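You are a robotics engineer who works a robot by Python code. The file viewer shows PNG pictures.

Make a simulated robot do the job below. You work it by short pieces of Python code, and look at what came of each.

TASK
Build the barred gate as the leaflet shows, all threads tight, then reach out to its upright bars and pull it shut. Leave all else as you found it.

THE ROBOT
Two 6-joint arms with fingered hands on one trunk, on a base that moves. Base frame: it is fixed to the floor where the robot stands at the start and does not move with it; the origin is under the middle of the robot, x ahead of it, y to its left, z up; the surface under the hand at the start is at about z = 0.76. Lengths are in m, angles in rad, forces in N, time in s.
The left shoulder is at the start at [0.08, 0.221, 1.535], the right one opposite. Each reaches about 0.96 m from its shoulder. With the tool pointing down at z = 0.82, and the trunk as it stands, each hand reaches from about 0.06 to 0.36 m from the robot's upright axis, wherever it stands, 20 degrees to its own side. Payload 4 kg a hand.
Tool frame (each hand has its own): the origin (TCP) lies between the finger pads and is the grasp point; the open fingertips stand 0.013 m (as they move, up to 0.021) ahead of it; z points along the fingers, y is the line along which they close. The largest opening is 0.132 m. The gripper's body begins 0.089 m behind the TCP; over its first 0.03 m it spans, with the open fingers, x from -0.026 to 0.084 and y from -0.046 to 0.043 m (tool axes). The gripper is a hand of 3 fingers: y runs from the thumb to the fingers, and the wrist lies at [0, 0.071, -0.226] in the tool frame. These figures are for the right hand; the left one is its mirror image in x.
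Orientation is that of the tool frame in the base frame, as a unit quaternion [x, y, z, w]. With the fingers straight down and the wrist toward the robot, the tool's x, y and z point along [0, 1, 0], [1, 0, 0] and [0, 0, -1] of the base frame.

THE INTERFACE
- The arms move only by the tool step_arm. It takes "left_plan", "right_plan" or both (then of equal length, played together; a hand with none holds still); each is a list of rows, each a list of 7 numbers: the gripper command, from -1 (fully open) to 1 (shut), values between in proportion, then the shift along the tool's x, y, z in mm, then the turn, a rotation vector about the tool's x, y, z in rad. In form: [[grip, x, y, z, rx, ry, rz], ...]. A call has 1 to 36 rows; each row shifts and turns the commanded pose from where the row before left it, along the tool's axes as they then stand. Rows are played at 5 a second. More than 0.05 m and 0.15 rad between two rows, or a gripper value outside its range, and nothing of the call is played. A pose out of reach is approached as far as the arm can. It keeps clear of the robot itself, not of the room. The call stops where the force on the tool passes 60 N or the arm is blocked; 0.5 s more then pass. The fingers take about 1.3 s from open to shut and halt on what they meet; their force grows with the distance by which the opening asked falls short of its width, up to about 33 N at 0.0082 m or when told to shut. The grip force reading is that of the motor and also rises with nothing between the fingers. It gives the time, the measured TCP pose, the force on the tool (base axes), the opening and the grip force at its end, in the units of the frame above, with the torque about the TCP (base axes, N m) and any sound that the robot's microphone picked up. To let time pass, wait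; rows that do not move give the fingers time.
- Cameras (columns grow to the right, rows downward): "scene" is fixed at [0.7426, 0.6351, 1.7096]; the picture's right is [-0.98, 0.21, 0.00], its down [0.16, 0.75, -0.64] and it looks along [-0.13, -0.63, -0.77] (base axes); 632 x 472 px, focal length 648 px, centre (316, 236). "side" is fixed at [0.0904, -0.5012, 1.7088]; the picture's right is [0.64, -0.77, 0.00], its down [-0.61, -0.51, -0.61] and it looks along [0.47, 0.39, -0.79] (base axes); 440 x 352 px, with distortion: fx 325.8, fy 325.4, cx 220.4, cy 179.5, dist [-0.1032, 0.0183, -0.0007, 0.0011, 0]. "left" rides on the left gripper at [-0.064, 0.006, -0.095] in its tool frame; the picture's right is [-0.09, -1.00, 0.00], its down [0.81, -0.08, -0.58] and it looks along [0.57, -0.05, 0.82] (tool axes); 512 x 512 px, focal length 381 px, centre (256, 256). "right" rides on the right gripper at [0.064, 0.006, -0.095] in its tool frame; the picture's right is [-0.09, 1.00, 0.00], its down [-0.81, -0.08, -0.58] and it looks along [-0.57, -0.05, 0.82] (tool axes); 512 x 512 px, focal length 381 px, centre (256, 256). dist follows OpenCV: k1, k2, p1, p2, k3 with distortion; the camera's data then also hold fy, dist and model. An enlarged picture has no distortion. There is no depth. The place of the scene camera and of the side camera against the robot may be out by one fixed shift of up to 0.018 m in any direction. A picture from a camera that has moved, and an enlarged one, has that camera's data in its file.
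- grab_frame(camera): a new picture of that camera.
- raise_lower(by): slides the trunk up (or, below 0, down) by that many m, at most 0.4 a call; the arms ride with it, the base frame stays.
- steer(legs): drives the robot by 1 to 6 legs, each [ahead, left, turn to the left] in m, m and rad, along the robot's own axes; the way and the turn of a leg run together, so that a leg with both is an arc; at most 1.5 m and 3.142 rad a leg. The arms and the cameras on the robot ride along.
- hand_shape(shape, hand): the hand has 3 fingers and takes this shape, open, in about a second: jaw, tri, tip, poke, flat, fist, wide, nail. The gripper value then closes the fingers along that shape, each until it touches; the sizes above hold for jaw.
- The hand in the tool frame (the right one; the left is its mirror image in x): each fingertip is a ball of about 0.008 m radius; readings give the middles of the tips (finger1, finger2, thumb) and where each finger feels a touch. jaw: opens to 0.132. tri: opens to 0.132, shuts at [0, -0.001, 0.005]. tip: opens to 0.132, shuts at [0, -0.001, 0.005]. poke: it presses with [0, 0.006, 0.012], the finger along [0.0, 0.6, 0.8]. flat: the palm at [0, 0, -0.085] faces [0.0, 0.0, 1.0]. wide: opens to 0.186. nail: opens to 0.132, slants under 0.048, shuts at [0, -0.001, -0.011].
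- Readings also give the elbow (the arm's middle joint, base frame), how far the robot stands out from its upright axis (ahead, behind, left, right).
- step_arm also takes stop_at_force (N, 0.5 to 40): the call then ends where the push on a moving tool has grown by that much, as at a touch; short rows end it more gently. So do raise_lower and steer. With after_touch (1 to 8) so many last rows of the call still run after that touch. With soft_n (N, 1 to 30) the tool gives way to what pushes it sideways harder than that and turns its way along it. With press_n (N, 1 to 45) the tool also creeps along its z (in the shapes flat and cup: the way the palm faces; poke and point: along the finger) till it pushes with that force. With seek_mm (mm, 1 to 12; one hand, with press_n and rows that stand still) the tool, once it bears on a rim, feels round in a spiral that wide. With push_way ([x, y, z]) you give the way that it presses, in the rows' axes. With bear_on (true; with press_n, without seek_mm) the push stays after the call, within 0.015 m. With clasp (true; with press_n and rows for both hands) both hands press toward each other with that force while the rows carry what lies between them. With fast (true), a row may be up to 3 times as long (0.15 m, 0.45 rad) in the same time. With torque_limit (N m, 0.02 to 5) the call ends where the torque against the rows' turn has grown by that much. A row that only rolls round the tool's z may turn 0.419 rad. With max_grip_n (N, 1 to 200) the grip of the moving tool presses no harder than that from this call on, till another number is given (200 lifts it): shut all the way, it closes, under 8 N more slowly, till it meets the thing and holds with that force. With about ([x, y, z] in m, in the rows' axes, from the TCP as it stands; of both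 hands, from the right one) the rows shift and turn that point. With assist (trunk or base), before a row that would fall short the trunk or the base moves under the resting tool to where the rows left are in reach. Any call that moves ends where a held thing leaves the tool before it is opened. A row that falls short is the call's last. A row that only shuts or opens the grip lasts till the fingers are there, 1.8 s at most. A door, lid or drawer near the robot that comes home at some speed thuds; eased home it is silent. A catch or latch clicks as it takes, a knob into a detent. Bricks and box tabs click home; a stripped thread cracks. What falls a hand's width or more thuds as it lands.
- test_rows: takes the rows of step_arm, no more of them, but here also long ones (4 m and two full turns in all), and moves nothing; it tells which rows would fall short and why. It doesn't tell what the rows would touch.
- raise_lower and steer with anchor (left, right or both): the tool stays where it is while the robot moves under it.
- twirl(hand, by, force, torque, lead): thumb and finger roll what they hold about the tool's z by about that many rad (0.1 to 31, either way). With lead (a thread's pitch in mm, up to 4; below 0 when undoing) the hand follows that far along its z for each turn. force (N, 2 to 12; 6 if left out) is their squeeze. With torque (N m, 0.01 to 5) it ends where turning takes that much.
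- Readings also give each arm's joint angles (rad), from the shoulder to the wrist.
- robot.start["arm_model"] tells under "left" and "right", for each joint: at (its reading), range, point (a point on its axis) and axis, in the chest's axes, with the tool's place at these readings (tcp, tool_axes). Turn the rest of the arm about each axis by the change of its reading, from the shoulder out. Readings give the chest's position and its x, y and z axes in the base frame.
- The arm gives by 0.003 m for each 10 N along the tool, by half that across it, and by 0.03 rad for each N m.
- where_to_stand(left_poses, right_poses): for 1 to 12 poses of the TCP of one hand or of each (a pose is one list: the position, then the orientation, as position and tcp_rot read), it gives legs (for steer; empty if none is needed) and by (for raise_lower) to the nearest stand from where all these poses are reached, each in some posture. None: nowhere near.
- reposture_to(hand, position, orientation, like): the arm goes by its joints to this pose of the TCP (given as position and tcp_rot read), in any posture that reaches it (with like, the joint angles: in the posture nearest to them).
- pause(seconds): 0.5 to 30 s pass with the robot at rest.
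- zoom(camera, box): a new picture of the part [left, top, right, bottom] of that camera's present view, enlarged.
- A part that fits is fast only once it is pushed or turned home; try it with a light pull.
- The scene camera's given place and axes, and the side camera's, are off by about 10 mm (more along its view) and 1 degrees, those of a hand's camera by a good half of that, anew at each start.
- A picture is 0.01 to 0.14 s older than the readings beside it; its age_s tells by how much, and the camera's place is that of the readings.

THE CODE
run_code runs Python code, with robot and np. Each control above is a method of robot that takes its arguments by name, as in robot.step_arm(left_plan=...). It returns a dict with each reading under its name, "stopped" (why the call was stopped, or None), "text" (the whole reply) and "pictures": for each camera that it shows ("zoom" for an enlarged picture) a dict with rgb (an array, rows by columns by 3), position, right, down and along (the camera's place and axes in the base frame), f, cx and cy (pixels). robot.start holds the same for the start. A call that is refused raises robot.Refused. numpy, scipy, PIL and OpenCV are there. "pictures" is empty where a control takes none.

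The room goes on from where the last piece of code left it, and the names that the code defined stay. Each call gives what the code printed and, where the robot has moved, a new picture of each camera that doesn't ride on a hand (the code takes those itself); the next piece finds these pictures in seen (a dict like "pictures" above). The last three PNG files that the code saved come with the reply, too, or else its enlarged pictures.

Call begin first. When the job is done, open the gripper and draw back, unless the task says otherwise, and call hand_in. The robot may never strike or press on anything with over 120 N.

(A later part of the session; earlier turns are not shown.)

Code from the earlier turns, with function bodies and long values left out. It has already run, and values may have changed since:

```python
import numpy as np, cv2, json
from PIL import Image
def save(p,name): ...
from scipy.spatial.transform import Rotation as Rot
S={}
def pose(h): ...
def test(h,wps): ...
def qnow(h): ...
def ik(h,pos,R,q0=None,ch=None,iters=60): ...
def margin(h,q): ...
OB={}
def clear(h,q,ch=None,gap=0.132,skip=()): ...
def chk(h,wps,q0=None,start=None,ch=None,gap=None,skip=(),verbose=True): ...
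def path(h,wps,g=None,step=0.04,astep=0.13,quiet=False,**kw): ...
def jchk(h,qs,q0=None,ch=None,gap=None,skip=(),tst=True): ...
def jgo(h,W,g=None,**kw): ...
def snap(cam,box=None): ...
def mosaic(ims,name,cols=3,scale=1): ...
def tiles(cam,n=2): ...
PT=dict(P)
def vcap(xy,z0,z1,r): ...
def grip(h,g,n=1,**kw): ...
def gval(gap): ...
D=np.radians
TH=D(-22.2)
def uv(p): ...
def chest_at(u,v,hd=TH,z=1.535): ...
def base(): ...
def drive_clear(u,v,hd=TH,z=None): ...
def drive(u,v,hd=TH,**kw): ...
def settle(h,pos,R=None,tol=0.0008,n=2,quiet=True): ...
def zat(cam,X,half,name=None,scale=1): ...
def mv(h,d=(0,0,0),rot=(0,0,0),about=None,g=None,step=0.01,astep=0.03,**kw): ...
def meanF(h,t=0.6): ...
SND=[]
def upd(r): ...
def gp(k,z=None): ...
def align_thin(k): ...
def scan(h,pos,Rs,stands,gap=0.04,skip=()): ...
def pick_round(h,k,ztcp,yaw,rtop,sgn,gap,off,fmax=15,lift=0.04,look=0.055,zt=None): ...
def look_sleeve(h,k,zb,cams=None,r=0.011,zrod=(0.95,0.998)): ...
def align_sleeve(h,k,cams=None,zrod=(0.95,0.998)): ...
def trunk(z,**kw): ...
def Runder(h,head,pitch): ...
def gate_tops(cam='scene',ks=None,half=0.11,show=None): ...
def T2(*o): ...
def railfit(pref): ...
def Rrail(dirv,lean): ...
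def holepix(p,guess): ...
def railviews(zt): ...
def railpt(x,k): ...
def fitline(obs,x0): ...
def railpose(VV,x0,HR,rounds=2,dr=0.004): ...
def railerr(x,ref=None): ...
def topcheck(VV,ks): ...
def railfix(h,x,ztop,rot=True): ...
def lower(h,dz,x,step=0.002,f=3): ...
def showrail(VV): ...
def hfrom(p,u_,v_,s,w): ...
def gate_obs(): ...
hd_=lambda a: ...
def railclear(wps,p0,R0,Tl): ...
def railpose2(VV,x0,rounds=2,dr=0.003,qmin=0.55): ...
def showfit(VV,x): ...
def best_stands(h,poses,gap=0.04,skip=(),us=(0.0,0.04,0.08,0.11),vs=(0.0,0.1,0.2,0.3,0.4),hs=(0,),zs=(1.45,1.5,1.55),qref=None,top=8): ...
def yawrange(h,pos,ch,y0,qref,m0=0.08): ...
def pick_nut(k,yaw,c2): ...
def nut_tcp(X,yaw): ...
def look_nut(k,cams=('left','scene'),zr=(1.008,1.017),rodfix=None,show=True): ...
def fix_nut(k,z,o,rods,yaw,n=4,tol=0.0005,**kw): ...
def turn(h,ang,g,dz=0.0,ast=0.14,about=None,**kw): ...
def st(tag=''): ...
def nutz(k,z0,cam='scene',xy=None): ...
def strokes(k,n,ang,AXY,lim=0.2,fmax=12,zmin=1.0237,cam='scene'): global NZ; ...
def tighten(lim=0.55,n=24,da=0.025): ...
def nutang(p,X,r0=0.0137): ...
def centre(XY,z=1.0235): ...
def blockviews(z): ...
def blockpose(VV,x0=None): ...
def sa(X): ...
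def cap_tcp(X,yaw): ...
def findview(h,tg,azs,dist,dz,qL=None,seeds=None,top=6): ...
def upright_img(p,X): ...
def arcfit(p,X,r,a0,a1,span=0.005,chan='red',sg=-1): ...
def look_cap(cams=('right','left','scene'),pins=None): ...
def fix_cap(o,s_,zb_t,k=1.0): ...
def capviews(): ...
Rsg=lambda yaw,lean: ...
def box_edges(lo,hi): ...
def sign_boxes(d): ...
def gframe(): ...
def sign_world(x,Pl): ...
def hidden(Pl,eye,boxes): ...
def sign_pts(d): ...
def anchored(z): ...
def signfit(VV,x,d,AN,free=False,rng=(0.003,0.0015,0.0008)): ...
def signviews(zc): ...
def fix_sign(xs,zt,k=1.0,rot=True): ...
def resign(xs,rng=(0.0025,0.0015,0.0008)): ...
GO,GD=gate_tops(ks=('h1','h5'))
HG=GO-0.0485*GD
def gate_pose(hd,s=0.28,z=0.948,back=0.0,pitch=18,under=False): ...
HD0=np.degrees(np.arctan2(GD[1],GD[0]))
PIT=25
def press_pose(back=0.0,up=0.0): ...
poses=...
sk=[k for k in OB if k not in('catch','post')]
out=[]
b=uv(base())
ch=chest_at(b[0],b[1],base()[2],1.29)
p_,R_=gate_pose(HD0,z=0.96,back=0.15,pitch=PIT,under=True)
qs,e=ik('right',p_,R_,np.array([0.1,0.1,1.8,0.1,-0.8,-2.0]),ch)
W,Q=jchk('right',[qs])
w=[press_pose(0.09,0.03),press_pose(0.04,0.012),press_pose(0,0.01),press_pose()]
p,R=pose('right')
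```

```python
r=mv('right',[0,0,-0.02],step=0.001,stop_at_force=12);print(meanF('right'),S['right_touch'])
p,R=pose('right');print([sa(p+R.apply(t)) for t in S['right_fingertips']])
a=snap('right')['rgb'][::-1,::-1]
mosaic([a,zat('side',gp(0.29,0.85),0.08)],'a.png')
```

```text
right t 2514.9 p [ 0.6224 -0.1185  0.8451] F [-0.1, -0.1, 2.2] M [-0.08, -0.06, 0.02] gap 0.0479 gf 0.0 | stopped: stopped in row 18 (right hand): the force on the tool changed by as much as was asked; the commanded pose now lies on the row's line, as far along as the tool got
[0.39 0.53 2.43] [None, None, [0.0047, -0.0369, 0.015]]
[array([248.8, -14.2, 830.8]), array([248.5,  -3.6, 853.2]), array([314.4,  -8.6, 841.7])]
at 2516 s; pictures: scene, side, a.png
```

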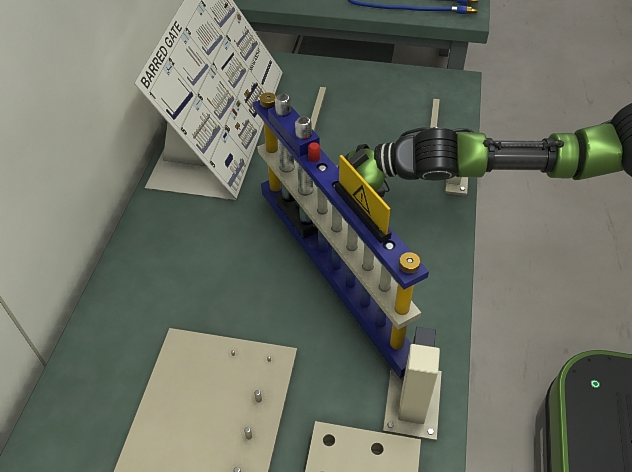

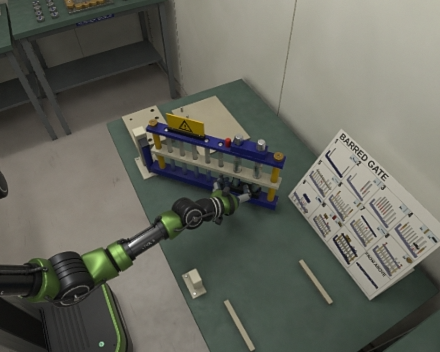

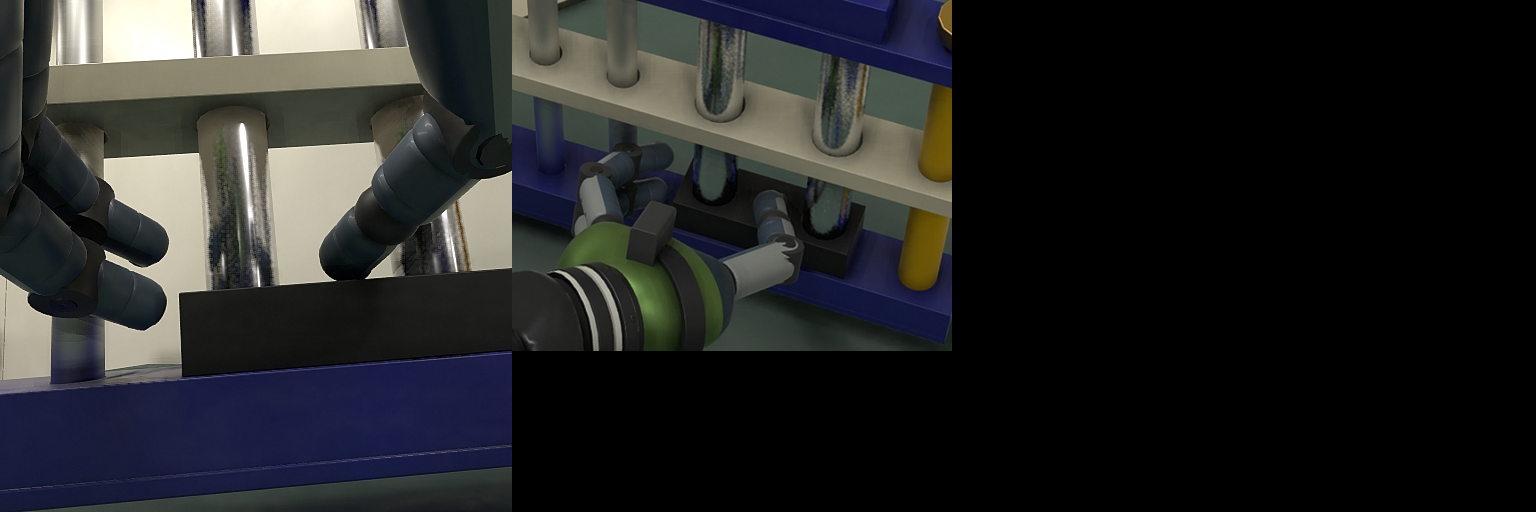

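```python
r=mv('right',[0,0,0.007],step=0.002,quiet=True)
r=path('right',[press_pose(0.05,0.009)],step=0.006,stop_at_force=3);assert not r['stopped']
GO,GD=gate_tops(ks=('h1','h5'));HD0=np.degrees(np.arctan2(GD[1],GD[0]))
gpz=lambda back,a=None:gate_pose(HD0 if a is None else a,z=0.945,back=back,pitch=PIT,under=True)
w=[press_pose(0.08,0.03),gpz(0.075),gpz(0.04)]
o=chk('right',w+[gpz(-0.002)],gap=0.042,skip=('mid','top'))
r=path('right',w,step=0.015,g=gval(0.042));settle('right',*gpz(0.04))
r=path('right',[gpz(-0.002)],step=0.004,stop_at_force=2)
p,R=pose('right');print([sa(p+R.apply(t)) for t in S['right_fingertips']],S['right_touch'])
mosaic([snap('right')['rgb'][::-1,::-1],zat('side',gp(0.28,0.95),0.09),zat('scene',gp(0.28,0.95),0.09)],'a.png')
```

```text
right t 2519.2 p [ 0.5733 -0.1333  0.8549] F [0.1, 0.0, -0.6] M [0.01, -0.01, 0.0] gap 0.0481 gf 0.0 | stopped: None
   err mm [-1.4141  0.8188  1.2869] ang 0.0014
gate [0.5425 0.151 ] -70.83871068648739 n 2 res [-0.1  0.2  0.1 -0.2]
  err 0.0000 margin 1.09 jump 0.07 minq5 0.49 clear (0.054, 'f-gt1') q [-0.09  0.28  1.48 -0.21 -0.53 -1.65]
  err 0.0000 margin 0.96 jump 0.05 minq5 0.58 clear (0.054, 'f-gt1') q [-0.11  0.34  1.6  -0.18 -0.72 -1.68]
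  err 0.0000 margin 1.02 jump 0.06 minq5 0.68 clear (0.024, 'f-gt1') q [-0.15  0.42  1.48 -0.25 -0.68 -1.61]
  err 0.0000 margin 1.13 jump 0.06 minq5 0.64 clear (-0.004, 'f-gh5') q [-0.19  0.52  1.32 -0.33 -0.64 -1.52]
right t 2521.9 p [ 0.5933 -0.1284  0.9461] F [-0.8, 0.0, -0.2] M [-0.04, 0.01, 0.0] gap 0.0413 gf 0.1 | stopped: None
   err mm [ 0.9032 -0.4792 -1.0131] ang 0.0057
settled err [-0.1  0.6  0.8] [-0.0049  0.0066 -0.0033]
right t 2526.5 p [ 0.6279 -0.115   0.9484] F [-0.5, -0.1, -0.4] M [-0.06, 0.01, 0.04] gap 0.0413 gf 0.0 | stopped: stopped in row 11 (right hand): the force on the tool changed by as much as was asked; the commanded pose now lies on the row's line, as far along as the tool got
   err mm [-4.17   -0.8648  1.2869] ang 0.0043
[array([249.6,  -7.4, 936. ]), array([250.9,   2. , 957.3]), array([308.9,  -2.5, 947.4])] None
at 2526 s; pictures: scene, side, a.png
```

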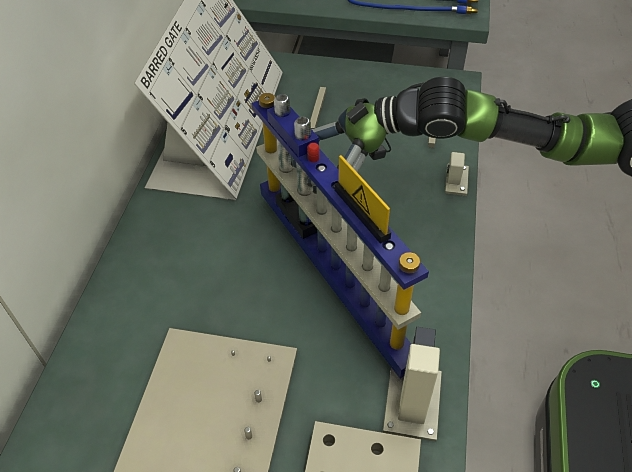

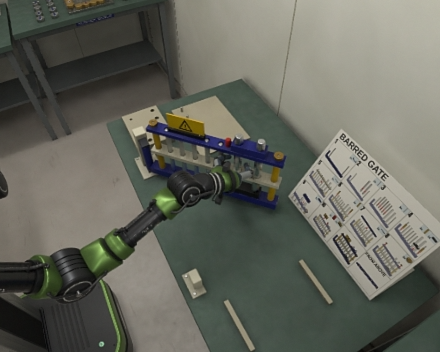

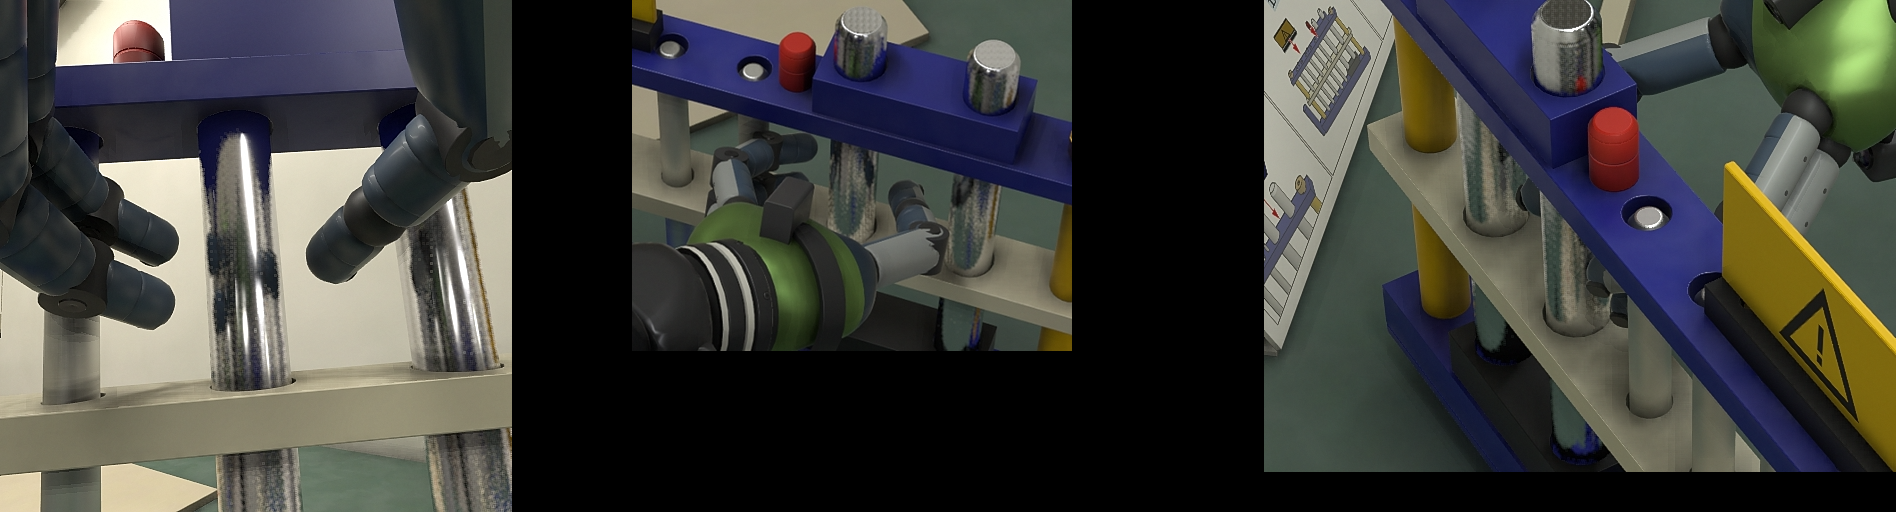

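```python
GO,GD=gate_tops(ks=('h1','h5'));HD0=np.degrees(np.arctan2(GD[1],GD[0]));n2=np.array([-GD[1],GD[0]])
grip('right',gval(0.032),n=2,quiet=True)
r=path('right',[gpz(-0.002)],step=0.002,stop_at_force=2.5)
p,R=pose('right');print([sa(p+R.apply(t)) for t in S['right_fingertips']],S['right_touch'])
grip('right',1,n=4,max_grip_n=16);print(meanF('right'),S['right_touch'])
p,R=pose('right');print([sa(p+R.apply(t)) for t in S['right_fingertips']])
GO,GD=gate_tops(ks=('h1','h5'));HD0=np.degrees(np.arctan2(GD[1],GD[0]))
mosaic([snap('right')['rgb'][::-1,::-1],zat('side',gp(0.28,0.95),0.09)],'a.png')
```

```text
gate [0.5428 0.1511] -70.60342839774736 n 2 res [-0.1  0.3  0.1 -0.3]
right t 2528.5 p [ 0.6328 -0.1137  0.9466] F [0.3, 1.2, -0.4] M [0.03, 0.03, 0.01] gap 0.0311 gf 0.1 | stopped: None
   err mm [-0.5467 -0.0004 -0.5131] ang 0.0041
[array([256. ,  -3.4, 933.1]), array([256.3,   6.9, 955.3]), array([304.7,   0.6, 945.5])] None
right t 2530.3 p [ 0.6345 -0.1148  0.9465] F [2.3, 0.5, 0.0] M [0.01, 0.03, 0.01] gap 0.0196 gf 16.1 | stopped: None
[1.99 0.12 0.42] [[0.0111, 0.013, 0.0062], [-0.0107, 0.0113, 0.0016], [0.0003, -0.0123, 0.0029]]
[array([262.8,  -2.9, 933.8]), array([265.8,   8.2, 955.2]), array([299.6,   2. , 944.6])]
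gate [0.5426 0.1511] -70.59388116879833 n 2 res [-0.1  0.2  0.1 -0.2]
at 2531 s; pictures: scene, side, a.png
```

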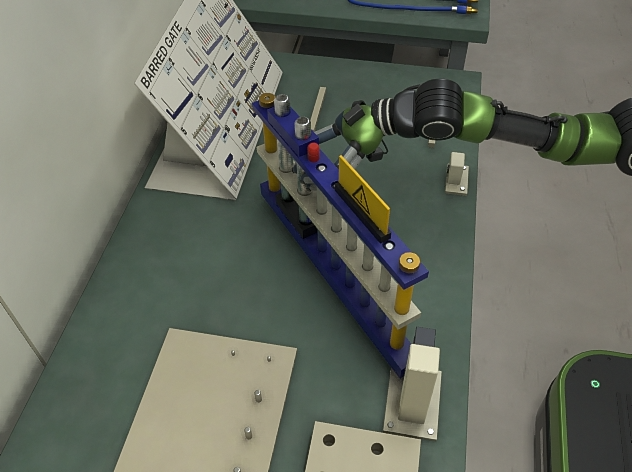

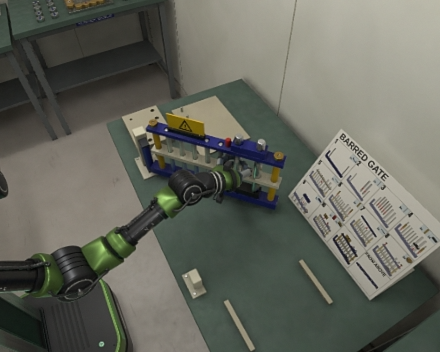

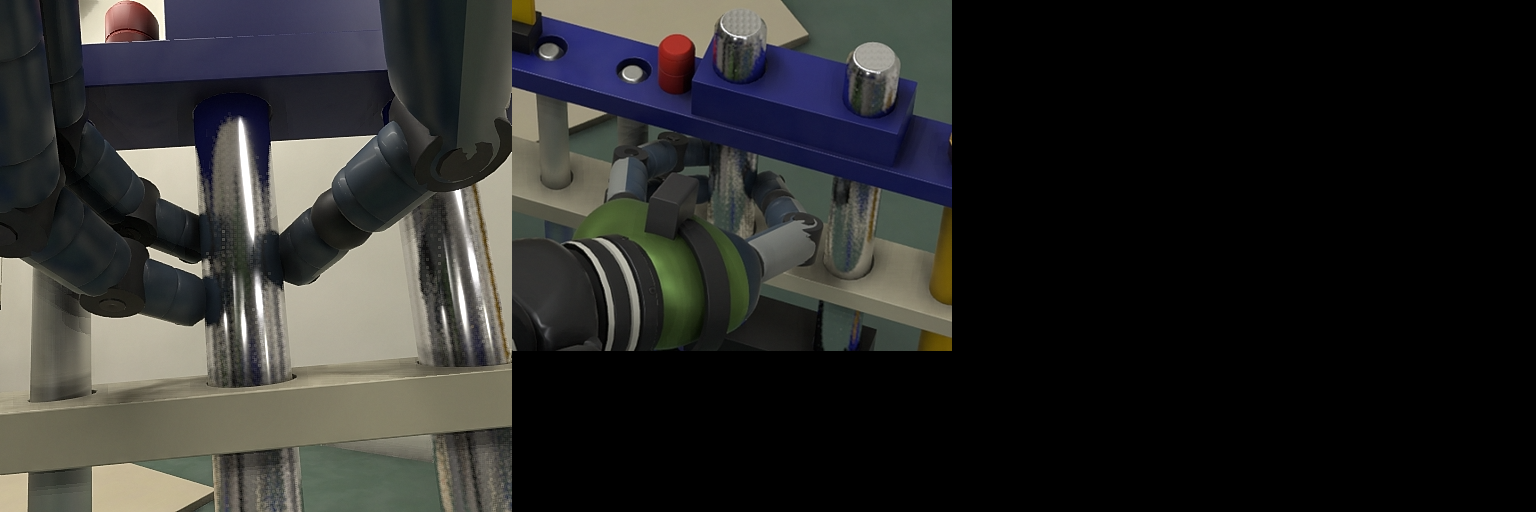

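```python
def arc(da,step_deg,**kw):
    p,R=pose('right');n=int(np.ceil(abs(da)/step_deg));H3=np.r_[HG,p[2]]
    w=[(H3+Rot.from_rotvec([0,0,D(da*i/n)]).apply(p-H3),Rot.from_rotvec([0,0,D(da*i/n)])*R) for i in range(1,n+1)]
    r=path('right',w,step=0.04,quiet=True,**kw);F=meanF('right');p,R=pose('right');zt=R.apply([0,0,1]);a=np.degrees(np.arctan2(zt[1],zt[0]))-90;d=hd_(a)
    print('hand heading %.1f'%a,'F radial %.1f tangential %.1f z %.1f'%(F[:2]@d,F[:2]@[-d[1],d[0]],F[2]),'M',S['right_moment'],'gap',S['right_finger_gap'],S['right_touch'],r['stopped']);return r
for i in range(3):
    r=arc(-10,0.8,stop_at_force=10)
    if r['stopped']:break
save(tiles('scene',2),'a.png')
```

```text
hand heading -80.3 F radial -1.2 tangential 1.4 z 2.9 M [0.08, 0.06, 0.0] gap 0.0194 [[0.0108, 0.0133, 0.0062], [-0.0108, 0.0121, 0.0019], [0.0001, -0.0117, 0.0029]] None
hand heading -90.5 F radial -0.3 tangential 1.3 z 2.8 M [0.05, 0.06, 0.0] gap 0.0193 [[0.0104, 0.0142, 0.006], [-0.0102, 0.0117, 0.0013], [0.0003, -0.0123, 0.0026]] None
hand heading -100.6 F radial 1.9 tangential 1.2 z 3.8 M [0.0, 0.04, 0.02] gap 0.019 [[0.0105, 0.0113, 0.0057], [-0.0096, 0.0103, 0.0018], [0.0003, -0.0119, 0.0027]] None
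at 2542 s; pictures: scene, side, a.png
```

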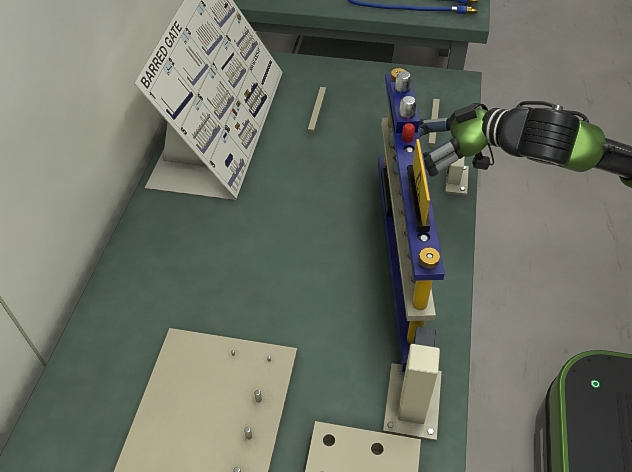

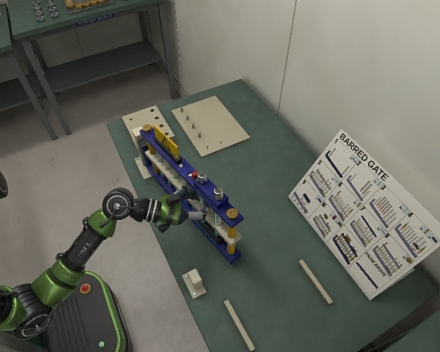

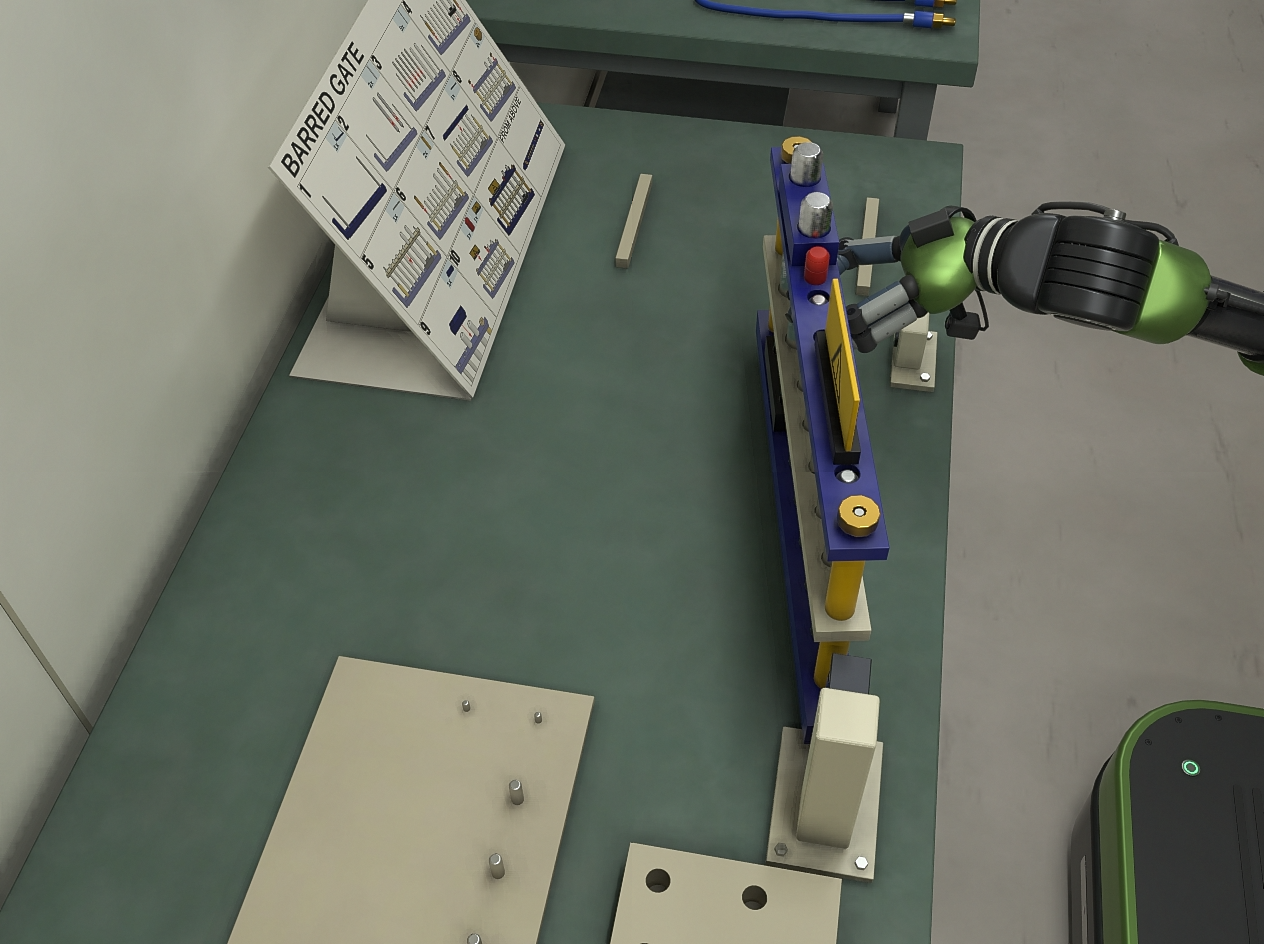

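```python
mv('right',[0,0,0.001],quiet=True)
r=arc(-8,0.6,stop_at_force=8)
CT=(PT['catch1']+PT['catch2'])/2
a=[zat('side',CT,0.06),zat('scene',CT,0.06)]
for i in range(4):
    if r['stopped']:break
    n0=len(SND);r=arc(-1.5,0.12,stop_at_force=5)
    if len(SND)>n0:break
mosaic(a+[zat('side',CT,0.06),zat('scene',CT,0.06)],'a.png',2)
```

```text
hand heading -109.0 F radial 3.3 tangential 2.4 z 3.1 M [-0.02, 0.02, 0.0] gap 0.02 [[0.011, 0.012, 0.0049], [-0.0104, 0.0095, 0.0017], [0.0006, -0.0122, 0.0032]] None
hand heading -110.3 F radial 3.3 tangential 1.9 z 2.8 M [0.05, 0.04, -0.05] gap 0.0199 [[0.0108, 0.011, 0.005], [-0.0107, 0.01, 0.0022], [0.0003, -0.0128, 0.0031]] None
hand heading -111.6 F radial 4.8 tangential 2.0 z 2.9 M [-0.02, 0.06, -0.02] gap 0.0196 [[0.0112, 0.0114, 0.0057], [-0.0103, 0.0104, 0.0019], [-0.0003, -0.0131, 0.0032]] None
  NOTE: ['heard: click']
hand heading -112.5 F radial 2.7 tangential 2.3 z 4.1 M [0.02, 0.04, -0.01] gap 0.0191 [[0.0116, 0.0117, 0.0058], [-0.0099, 0.0105, 0.0022], [0.0, -0.0123, 0.0032]] stopped in row 12 (right hand): the force on the tool changed by as much as was asked; the commanded pose now lies on the row's line, as far along as the tool got
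at 2557 s; pictures: scene, side, a.png
```

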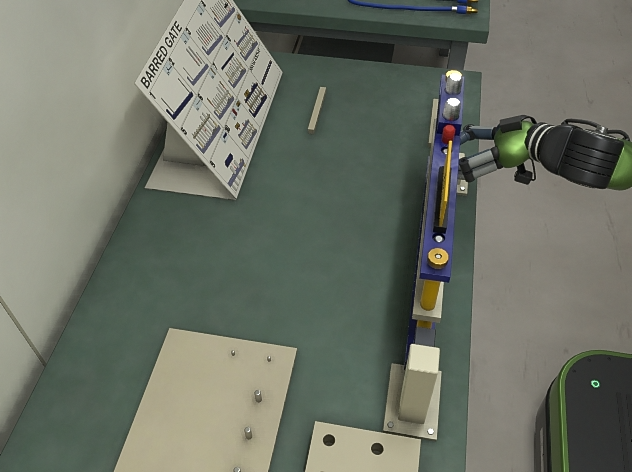

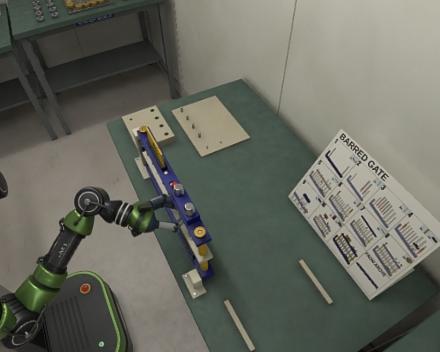

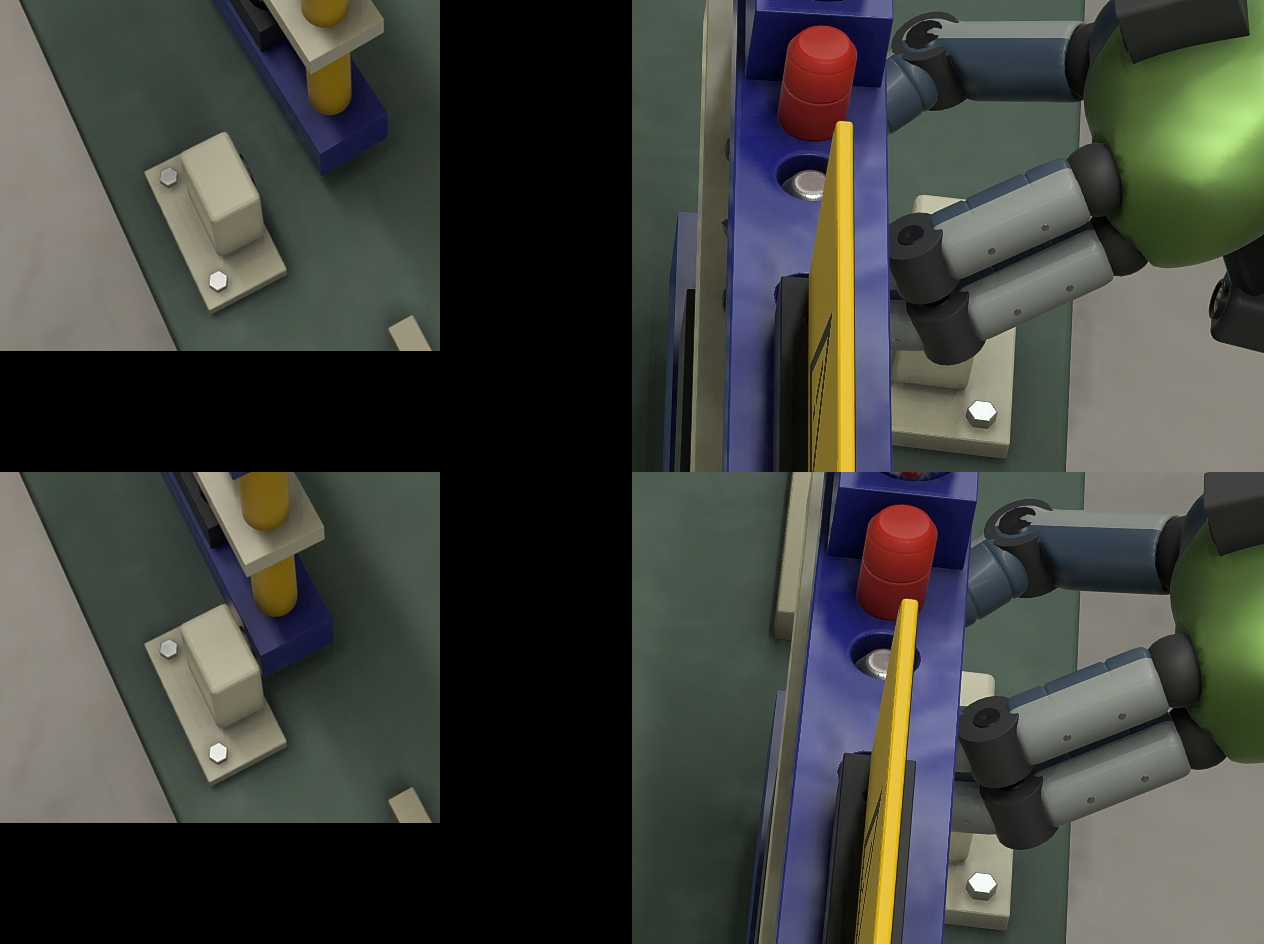

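```python
grip('right',gval(0.031),n=3);print(meanF('right'),S['right_touch'])
d=hd_(-112.4);nn=np.array([-d[1],d[0]])
r=mv('right',np.r_[-0.03*nn,0.002],step=0.003,stop_at_force=4);assert not r['stopped']
p,R=pose('right');w=[(p+np.r_[-0.06*nn,0.01],R)];o=chk('right',w,skip=[k for k in OB if k!='catch'])
r=path('right',w,step=0.012,g=gval(0.06));upd(robot.pause(seconds=2))
GD=hd_(-112.4);GO=HG+0.0485*GD;n2=nn
try:GO,GD=gate_tops(ks=('h1','h5'))
except Exception as e:print('tops',e)
gate_obs();OB['nutA']=vcap(gp('rodA'),1.01,1.015,0.015);OB['nutB']=vcap(gp('rodB'),1.01,1.015,0.015);OB['gbb']=(gp('t1',1.015),gp('t2',1.015),0.022);OB['cap']=vcap(gp(0.2475),1.01,1.027,0.009)
OB['slA2']=vcap(gp('rodA'),.9,.993,.011);OB['slB2']=vcap(gp('rodB'),.9,.993,.011);OB['gsign']=(gp(0.06,1.062),gp(0.165,1.062),0.012);OB['gsign2']=(gp(0.06,1.035),gp(0.165,1.035),0.015)
mosaic([zat('side',CT,0.04),zat('scene',CT,0.04),snap('right')['rgb'][::-1,::-1]],'a.png');print(qnow('right'))
```

```text
right t 2559.5 p [ 0.3969 -0.1072  0.9475] F [-0.1, -0.3, 0.2] M [-0.04, 0.03, 0.03] gap 0.0301 gf 0.1 | stopped: None
[-0.14 -1.17  0.05] [None, [-0.0127, 0.0465, -0.008], None]
right t 2562.8 p [ 0.3696 -0.0934  0.9476] F [-0.1, -0.4, -0.7] M [0.0, 0.01, -0.02] gap 0.03 gf 0.0 | stopped: None
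  err 0.0000 margin 0.32 jump 0.04 minq5 1.51 clear (0.081, 'upper-table') q [-0.65 -0.16  2.24 -1.2  -1.58 -0.83]
right t 2564.6 p [ 0.313  -0.0707  0.9579] F [0.4, -1.5, -0.1] M [0.0, 0.0, 0.0] gap 0.0593 gf 0.0 | stopped: None
   err mm [-1.1272 -0.1642  0.3   ] ang 0.0
code32:7: RankWarning: Polyfit may be poorly conditioned
  d=np.polyfit(s,X,1)[0];d/=np.linalg.norm(d);o=(X-s[:,None]*d).mean(0)
gate [0.4429 0.1004] 12.769643571889038 n 1 res [0. 0.]
[-0.653 -0.171  2.258 -1.203 -1.588 -0.829]
at 2567 s; pictures: scene, side, a.png
```

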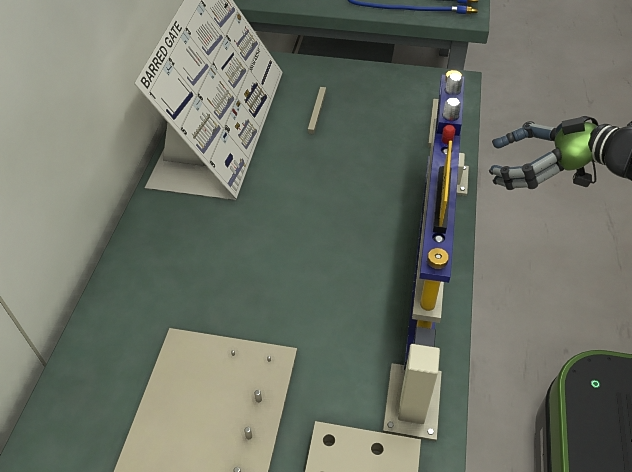

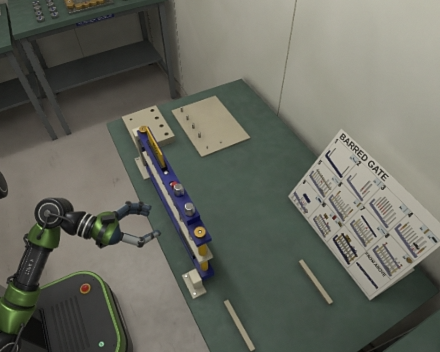

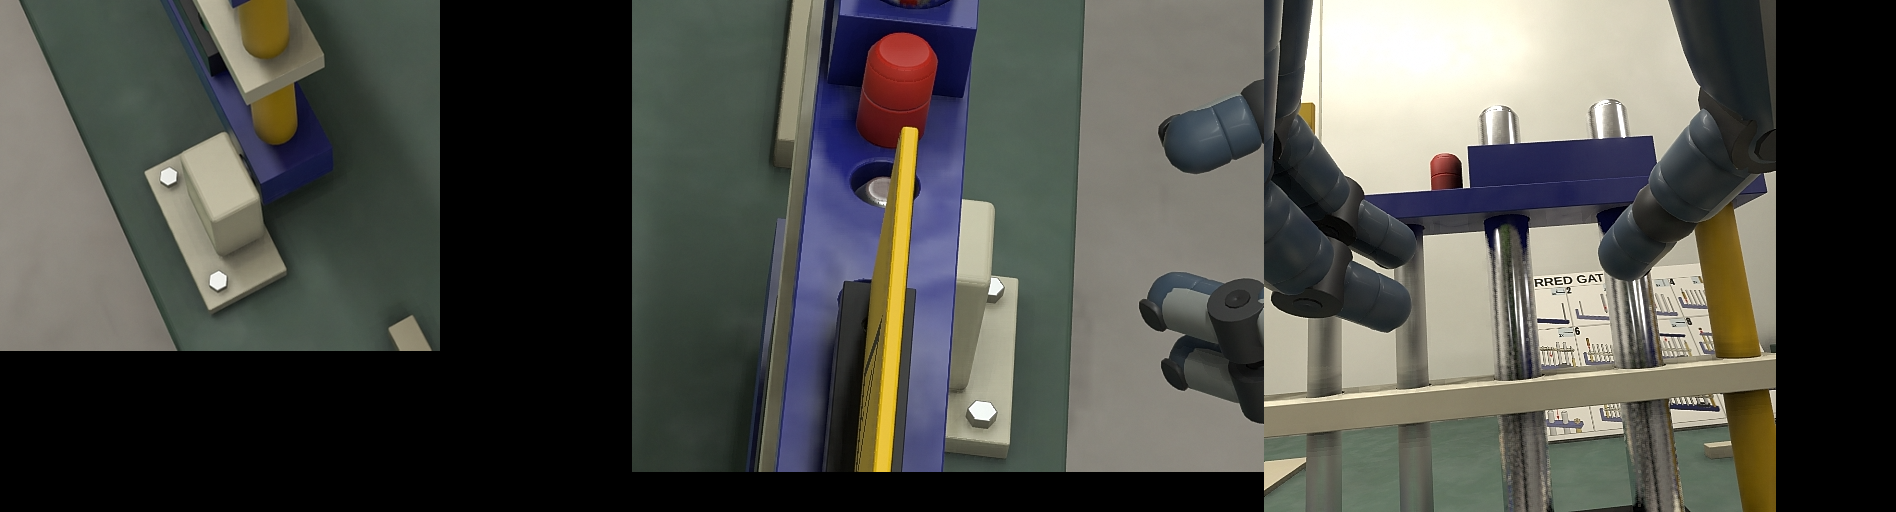

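```python
GD=hd_(-112.4);GO=HG+0.0485*GD;gate_obs()
b=uv(base());drive(b[0]-0.25,b[1]+0.08)
grip('right',-1,n=3,quiet=True)
mv('right',[0,0,0],-np.r_[-GD,0]*0+np.r_[GD,0]*D(-8),quiet=True);upd(robot.pause(seconds=3))
pr=tiles('right',2);Image.fromarray(upright_img(pr,gp(0.2,0.92))).save('a.png')
mosaic([snap('side',[335,215,395,263]),snap('side',[352,238,412,286]),zat('side',CT,0.04)],'b.png',3,1.4)
save(tiles('scene',2),'c.png');print(SND[-2:],pose('right')[0],pose('left')[0])
```

```text
base [-0.318   0.4001 -0.392 ] [-0.4456  0.2503] stopped None
[(2462.2, ['heard: snap']), (2556.4, ['heard: click'])] [0.1129 0.0983 0.9574] [-0.1993  0.9044  0.9159]
at 2575 s; pictures: scene, side, a.png, b.png, c.png
```

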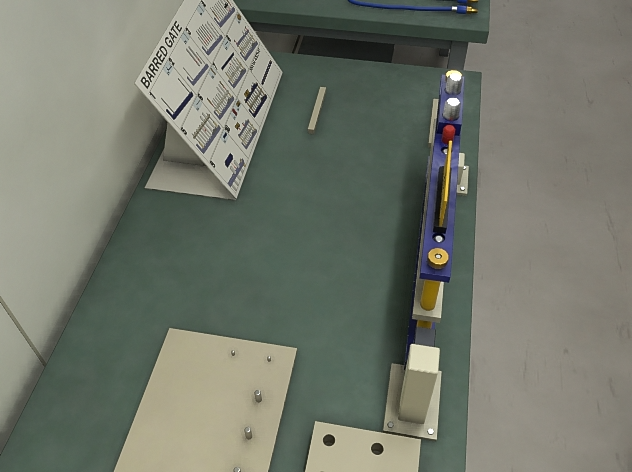

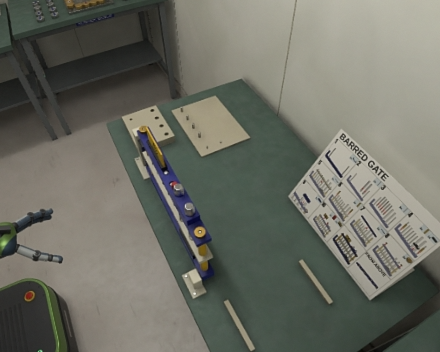

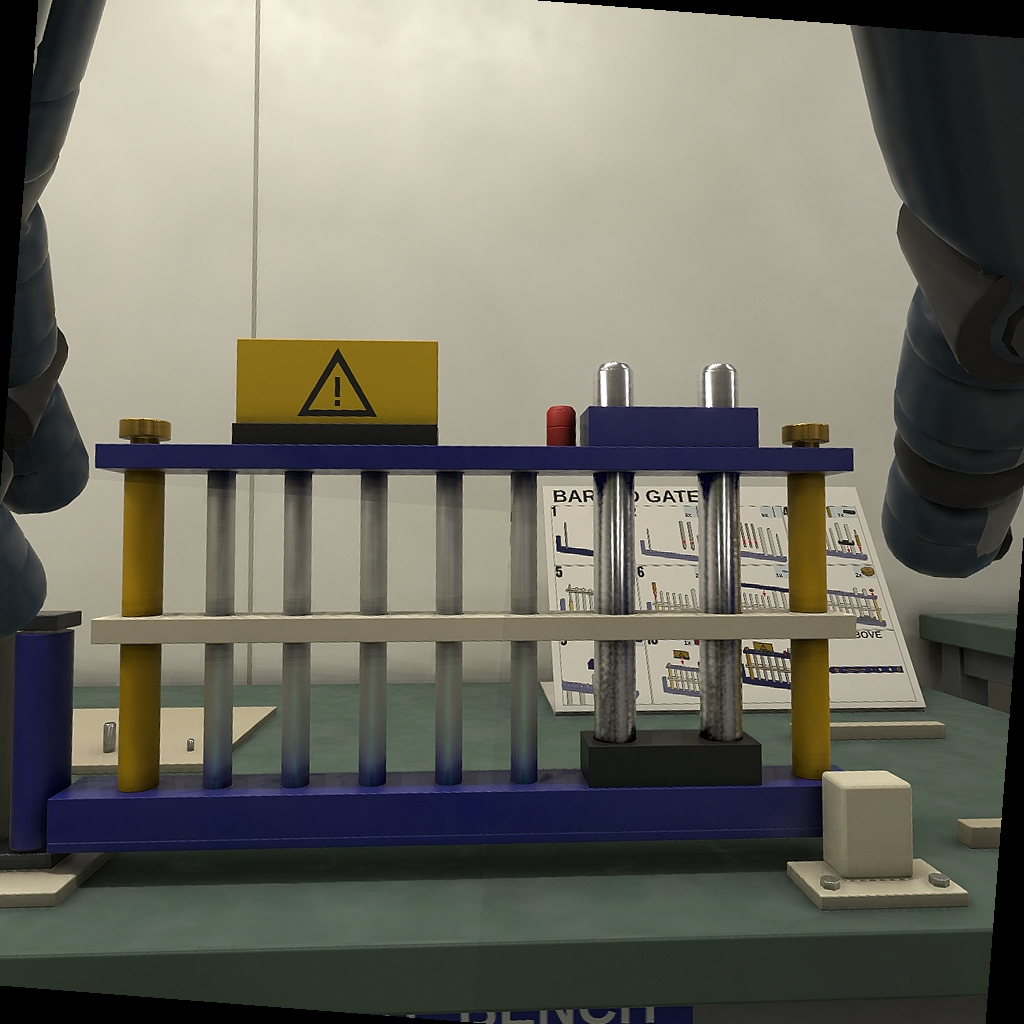

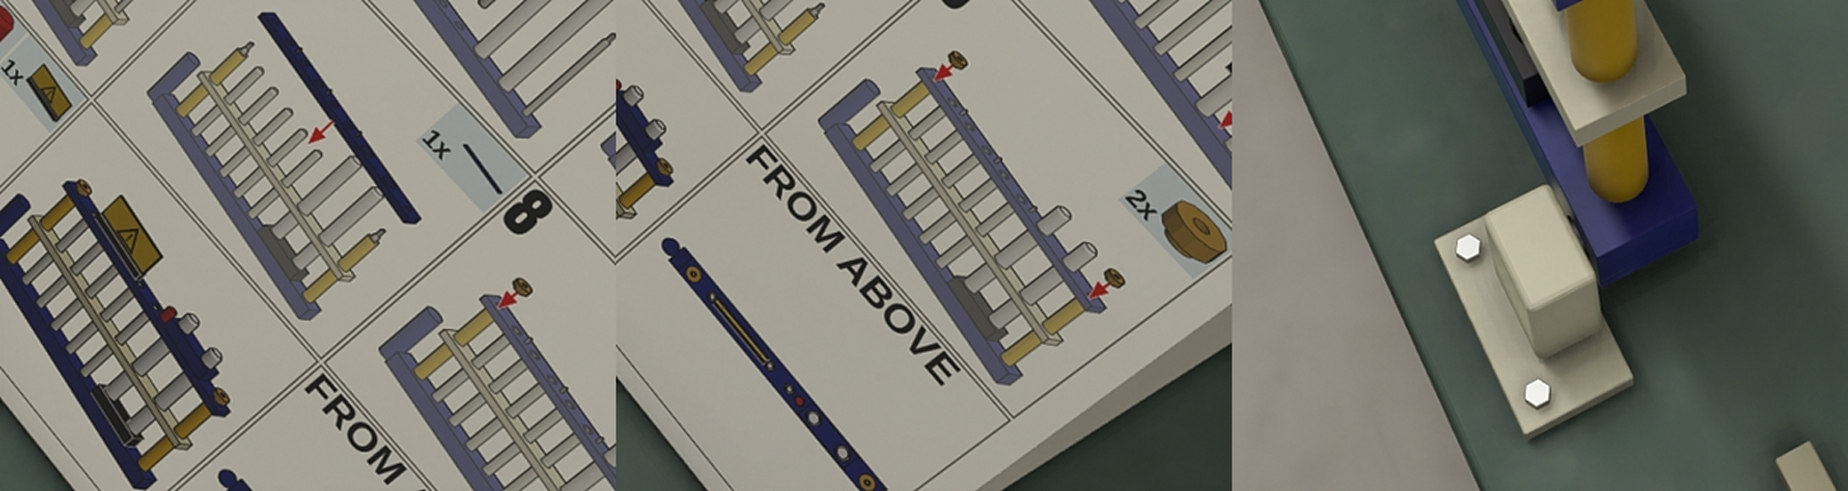

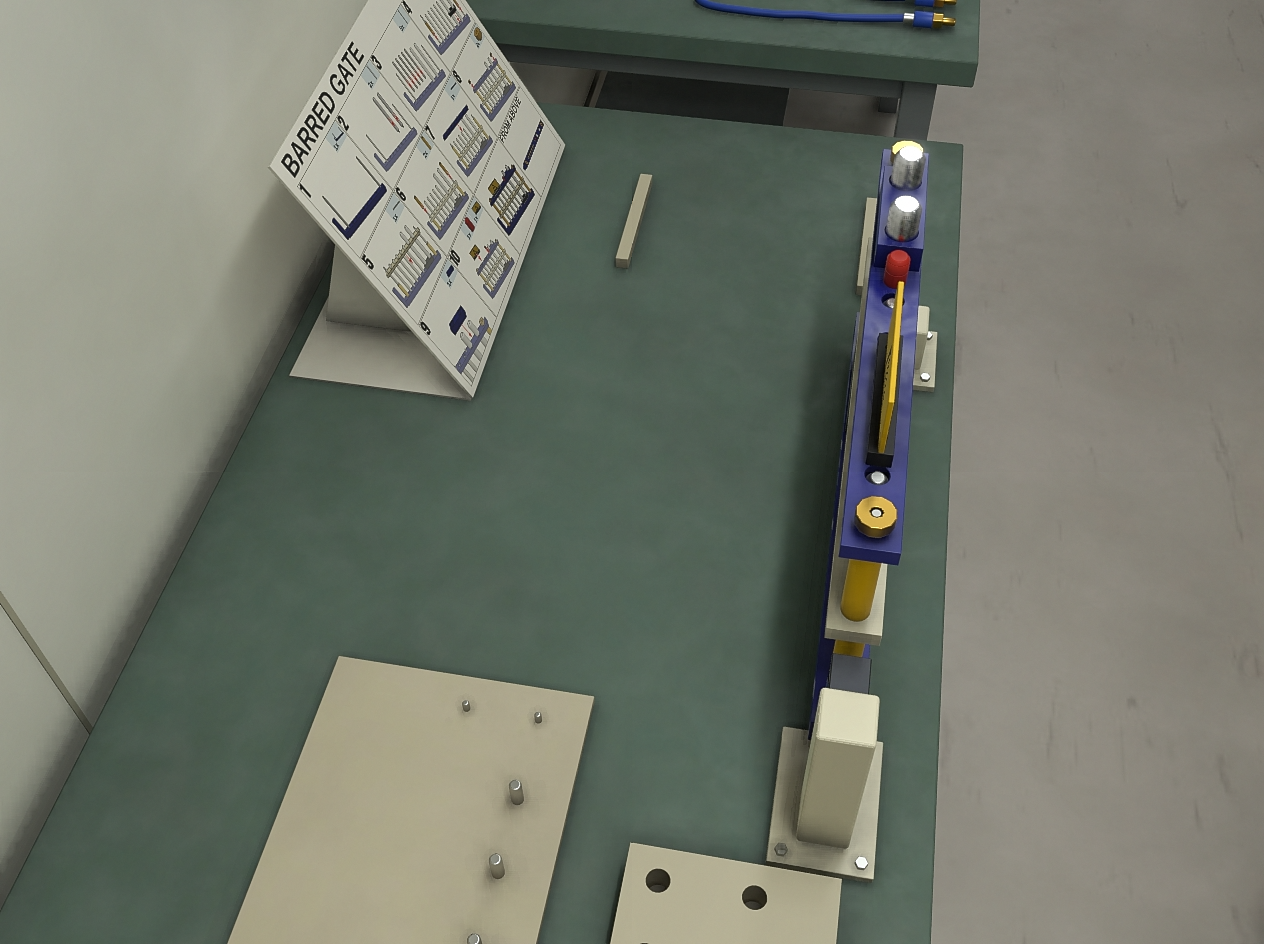

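Request:
hand_in()

```text
Handed in.
```

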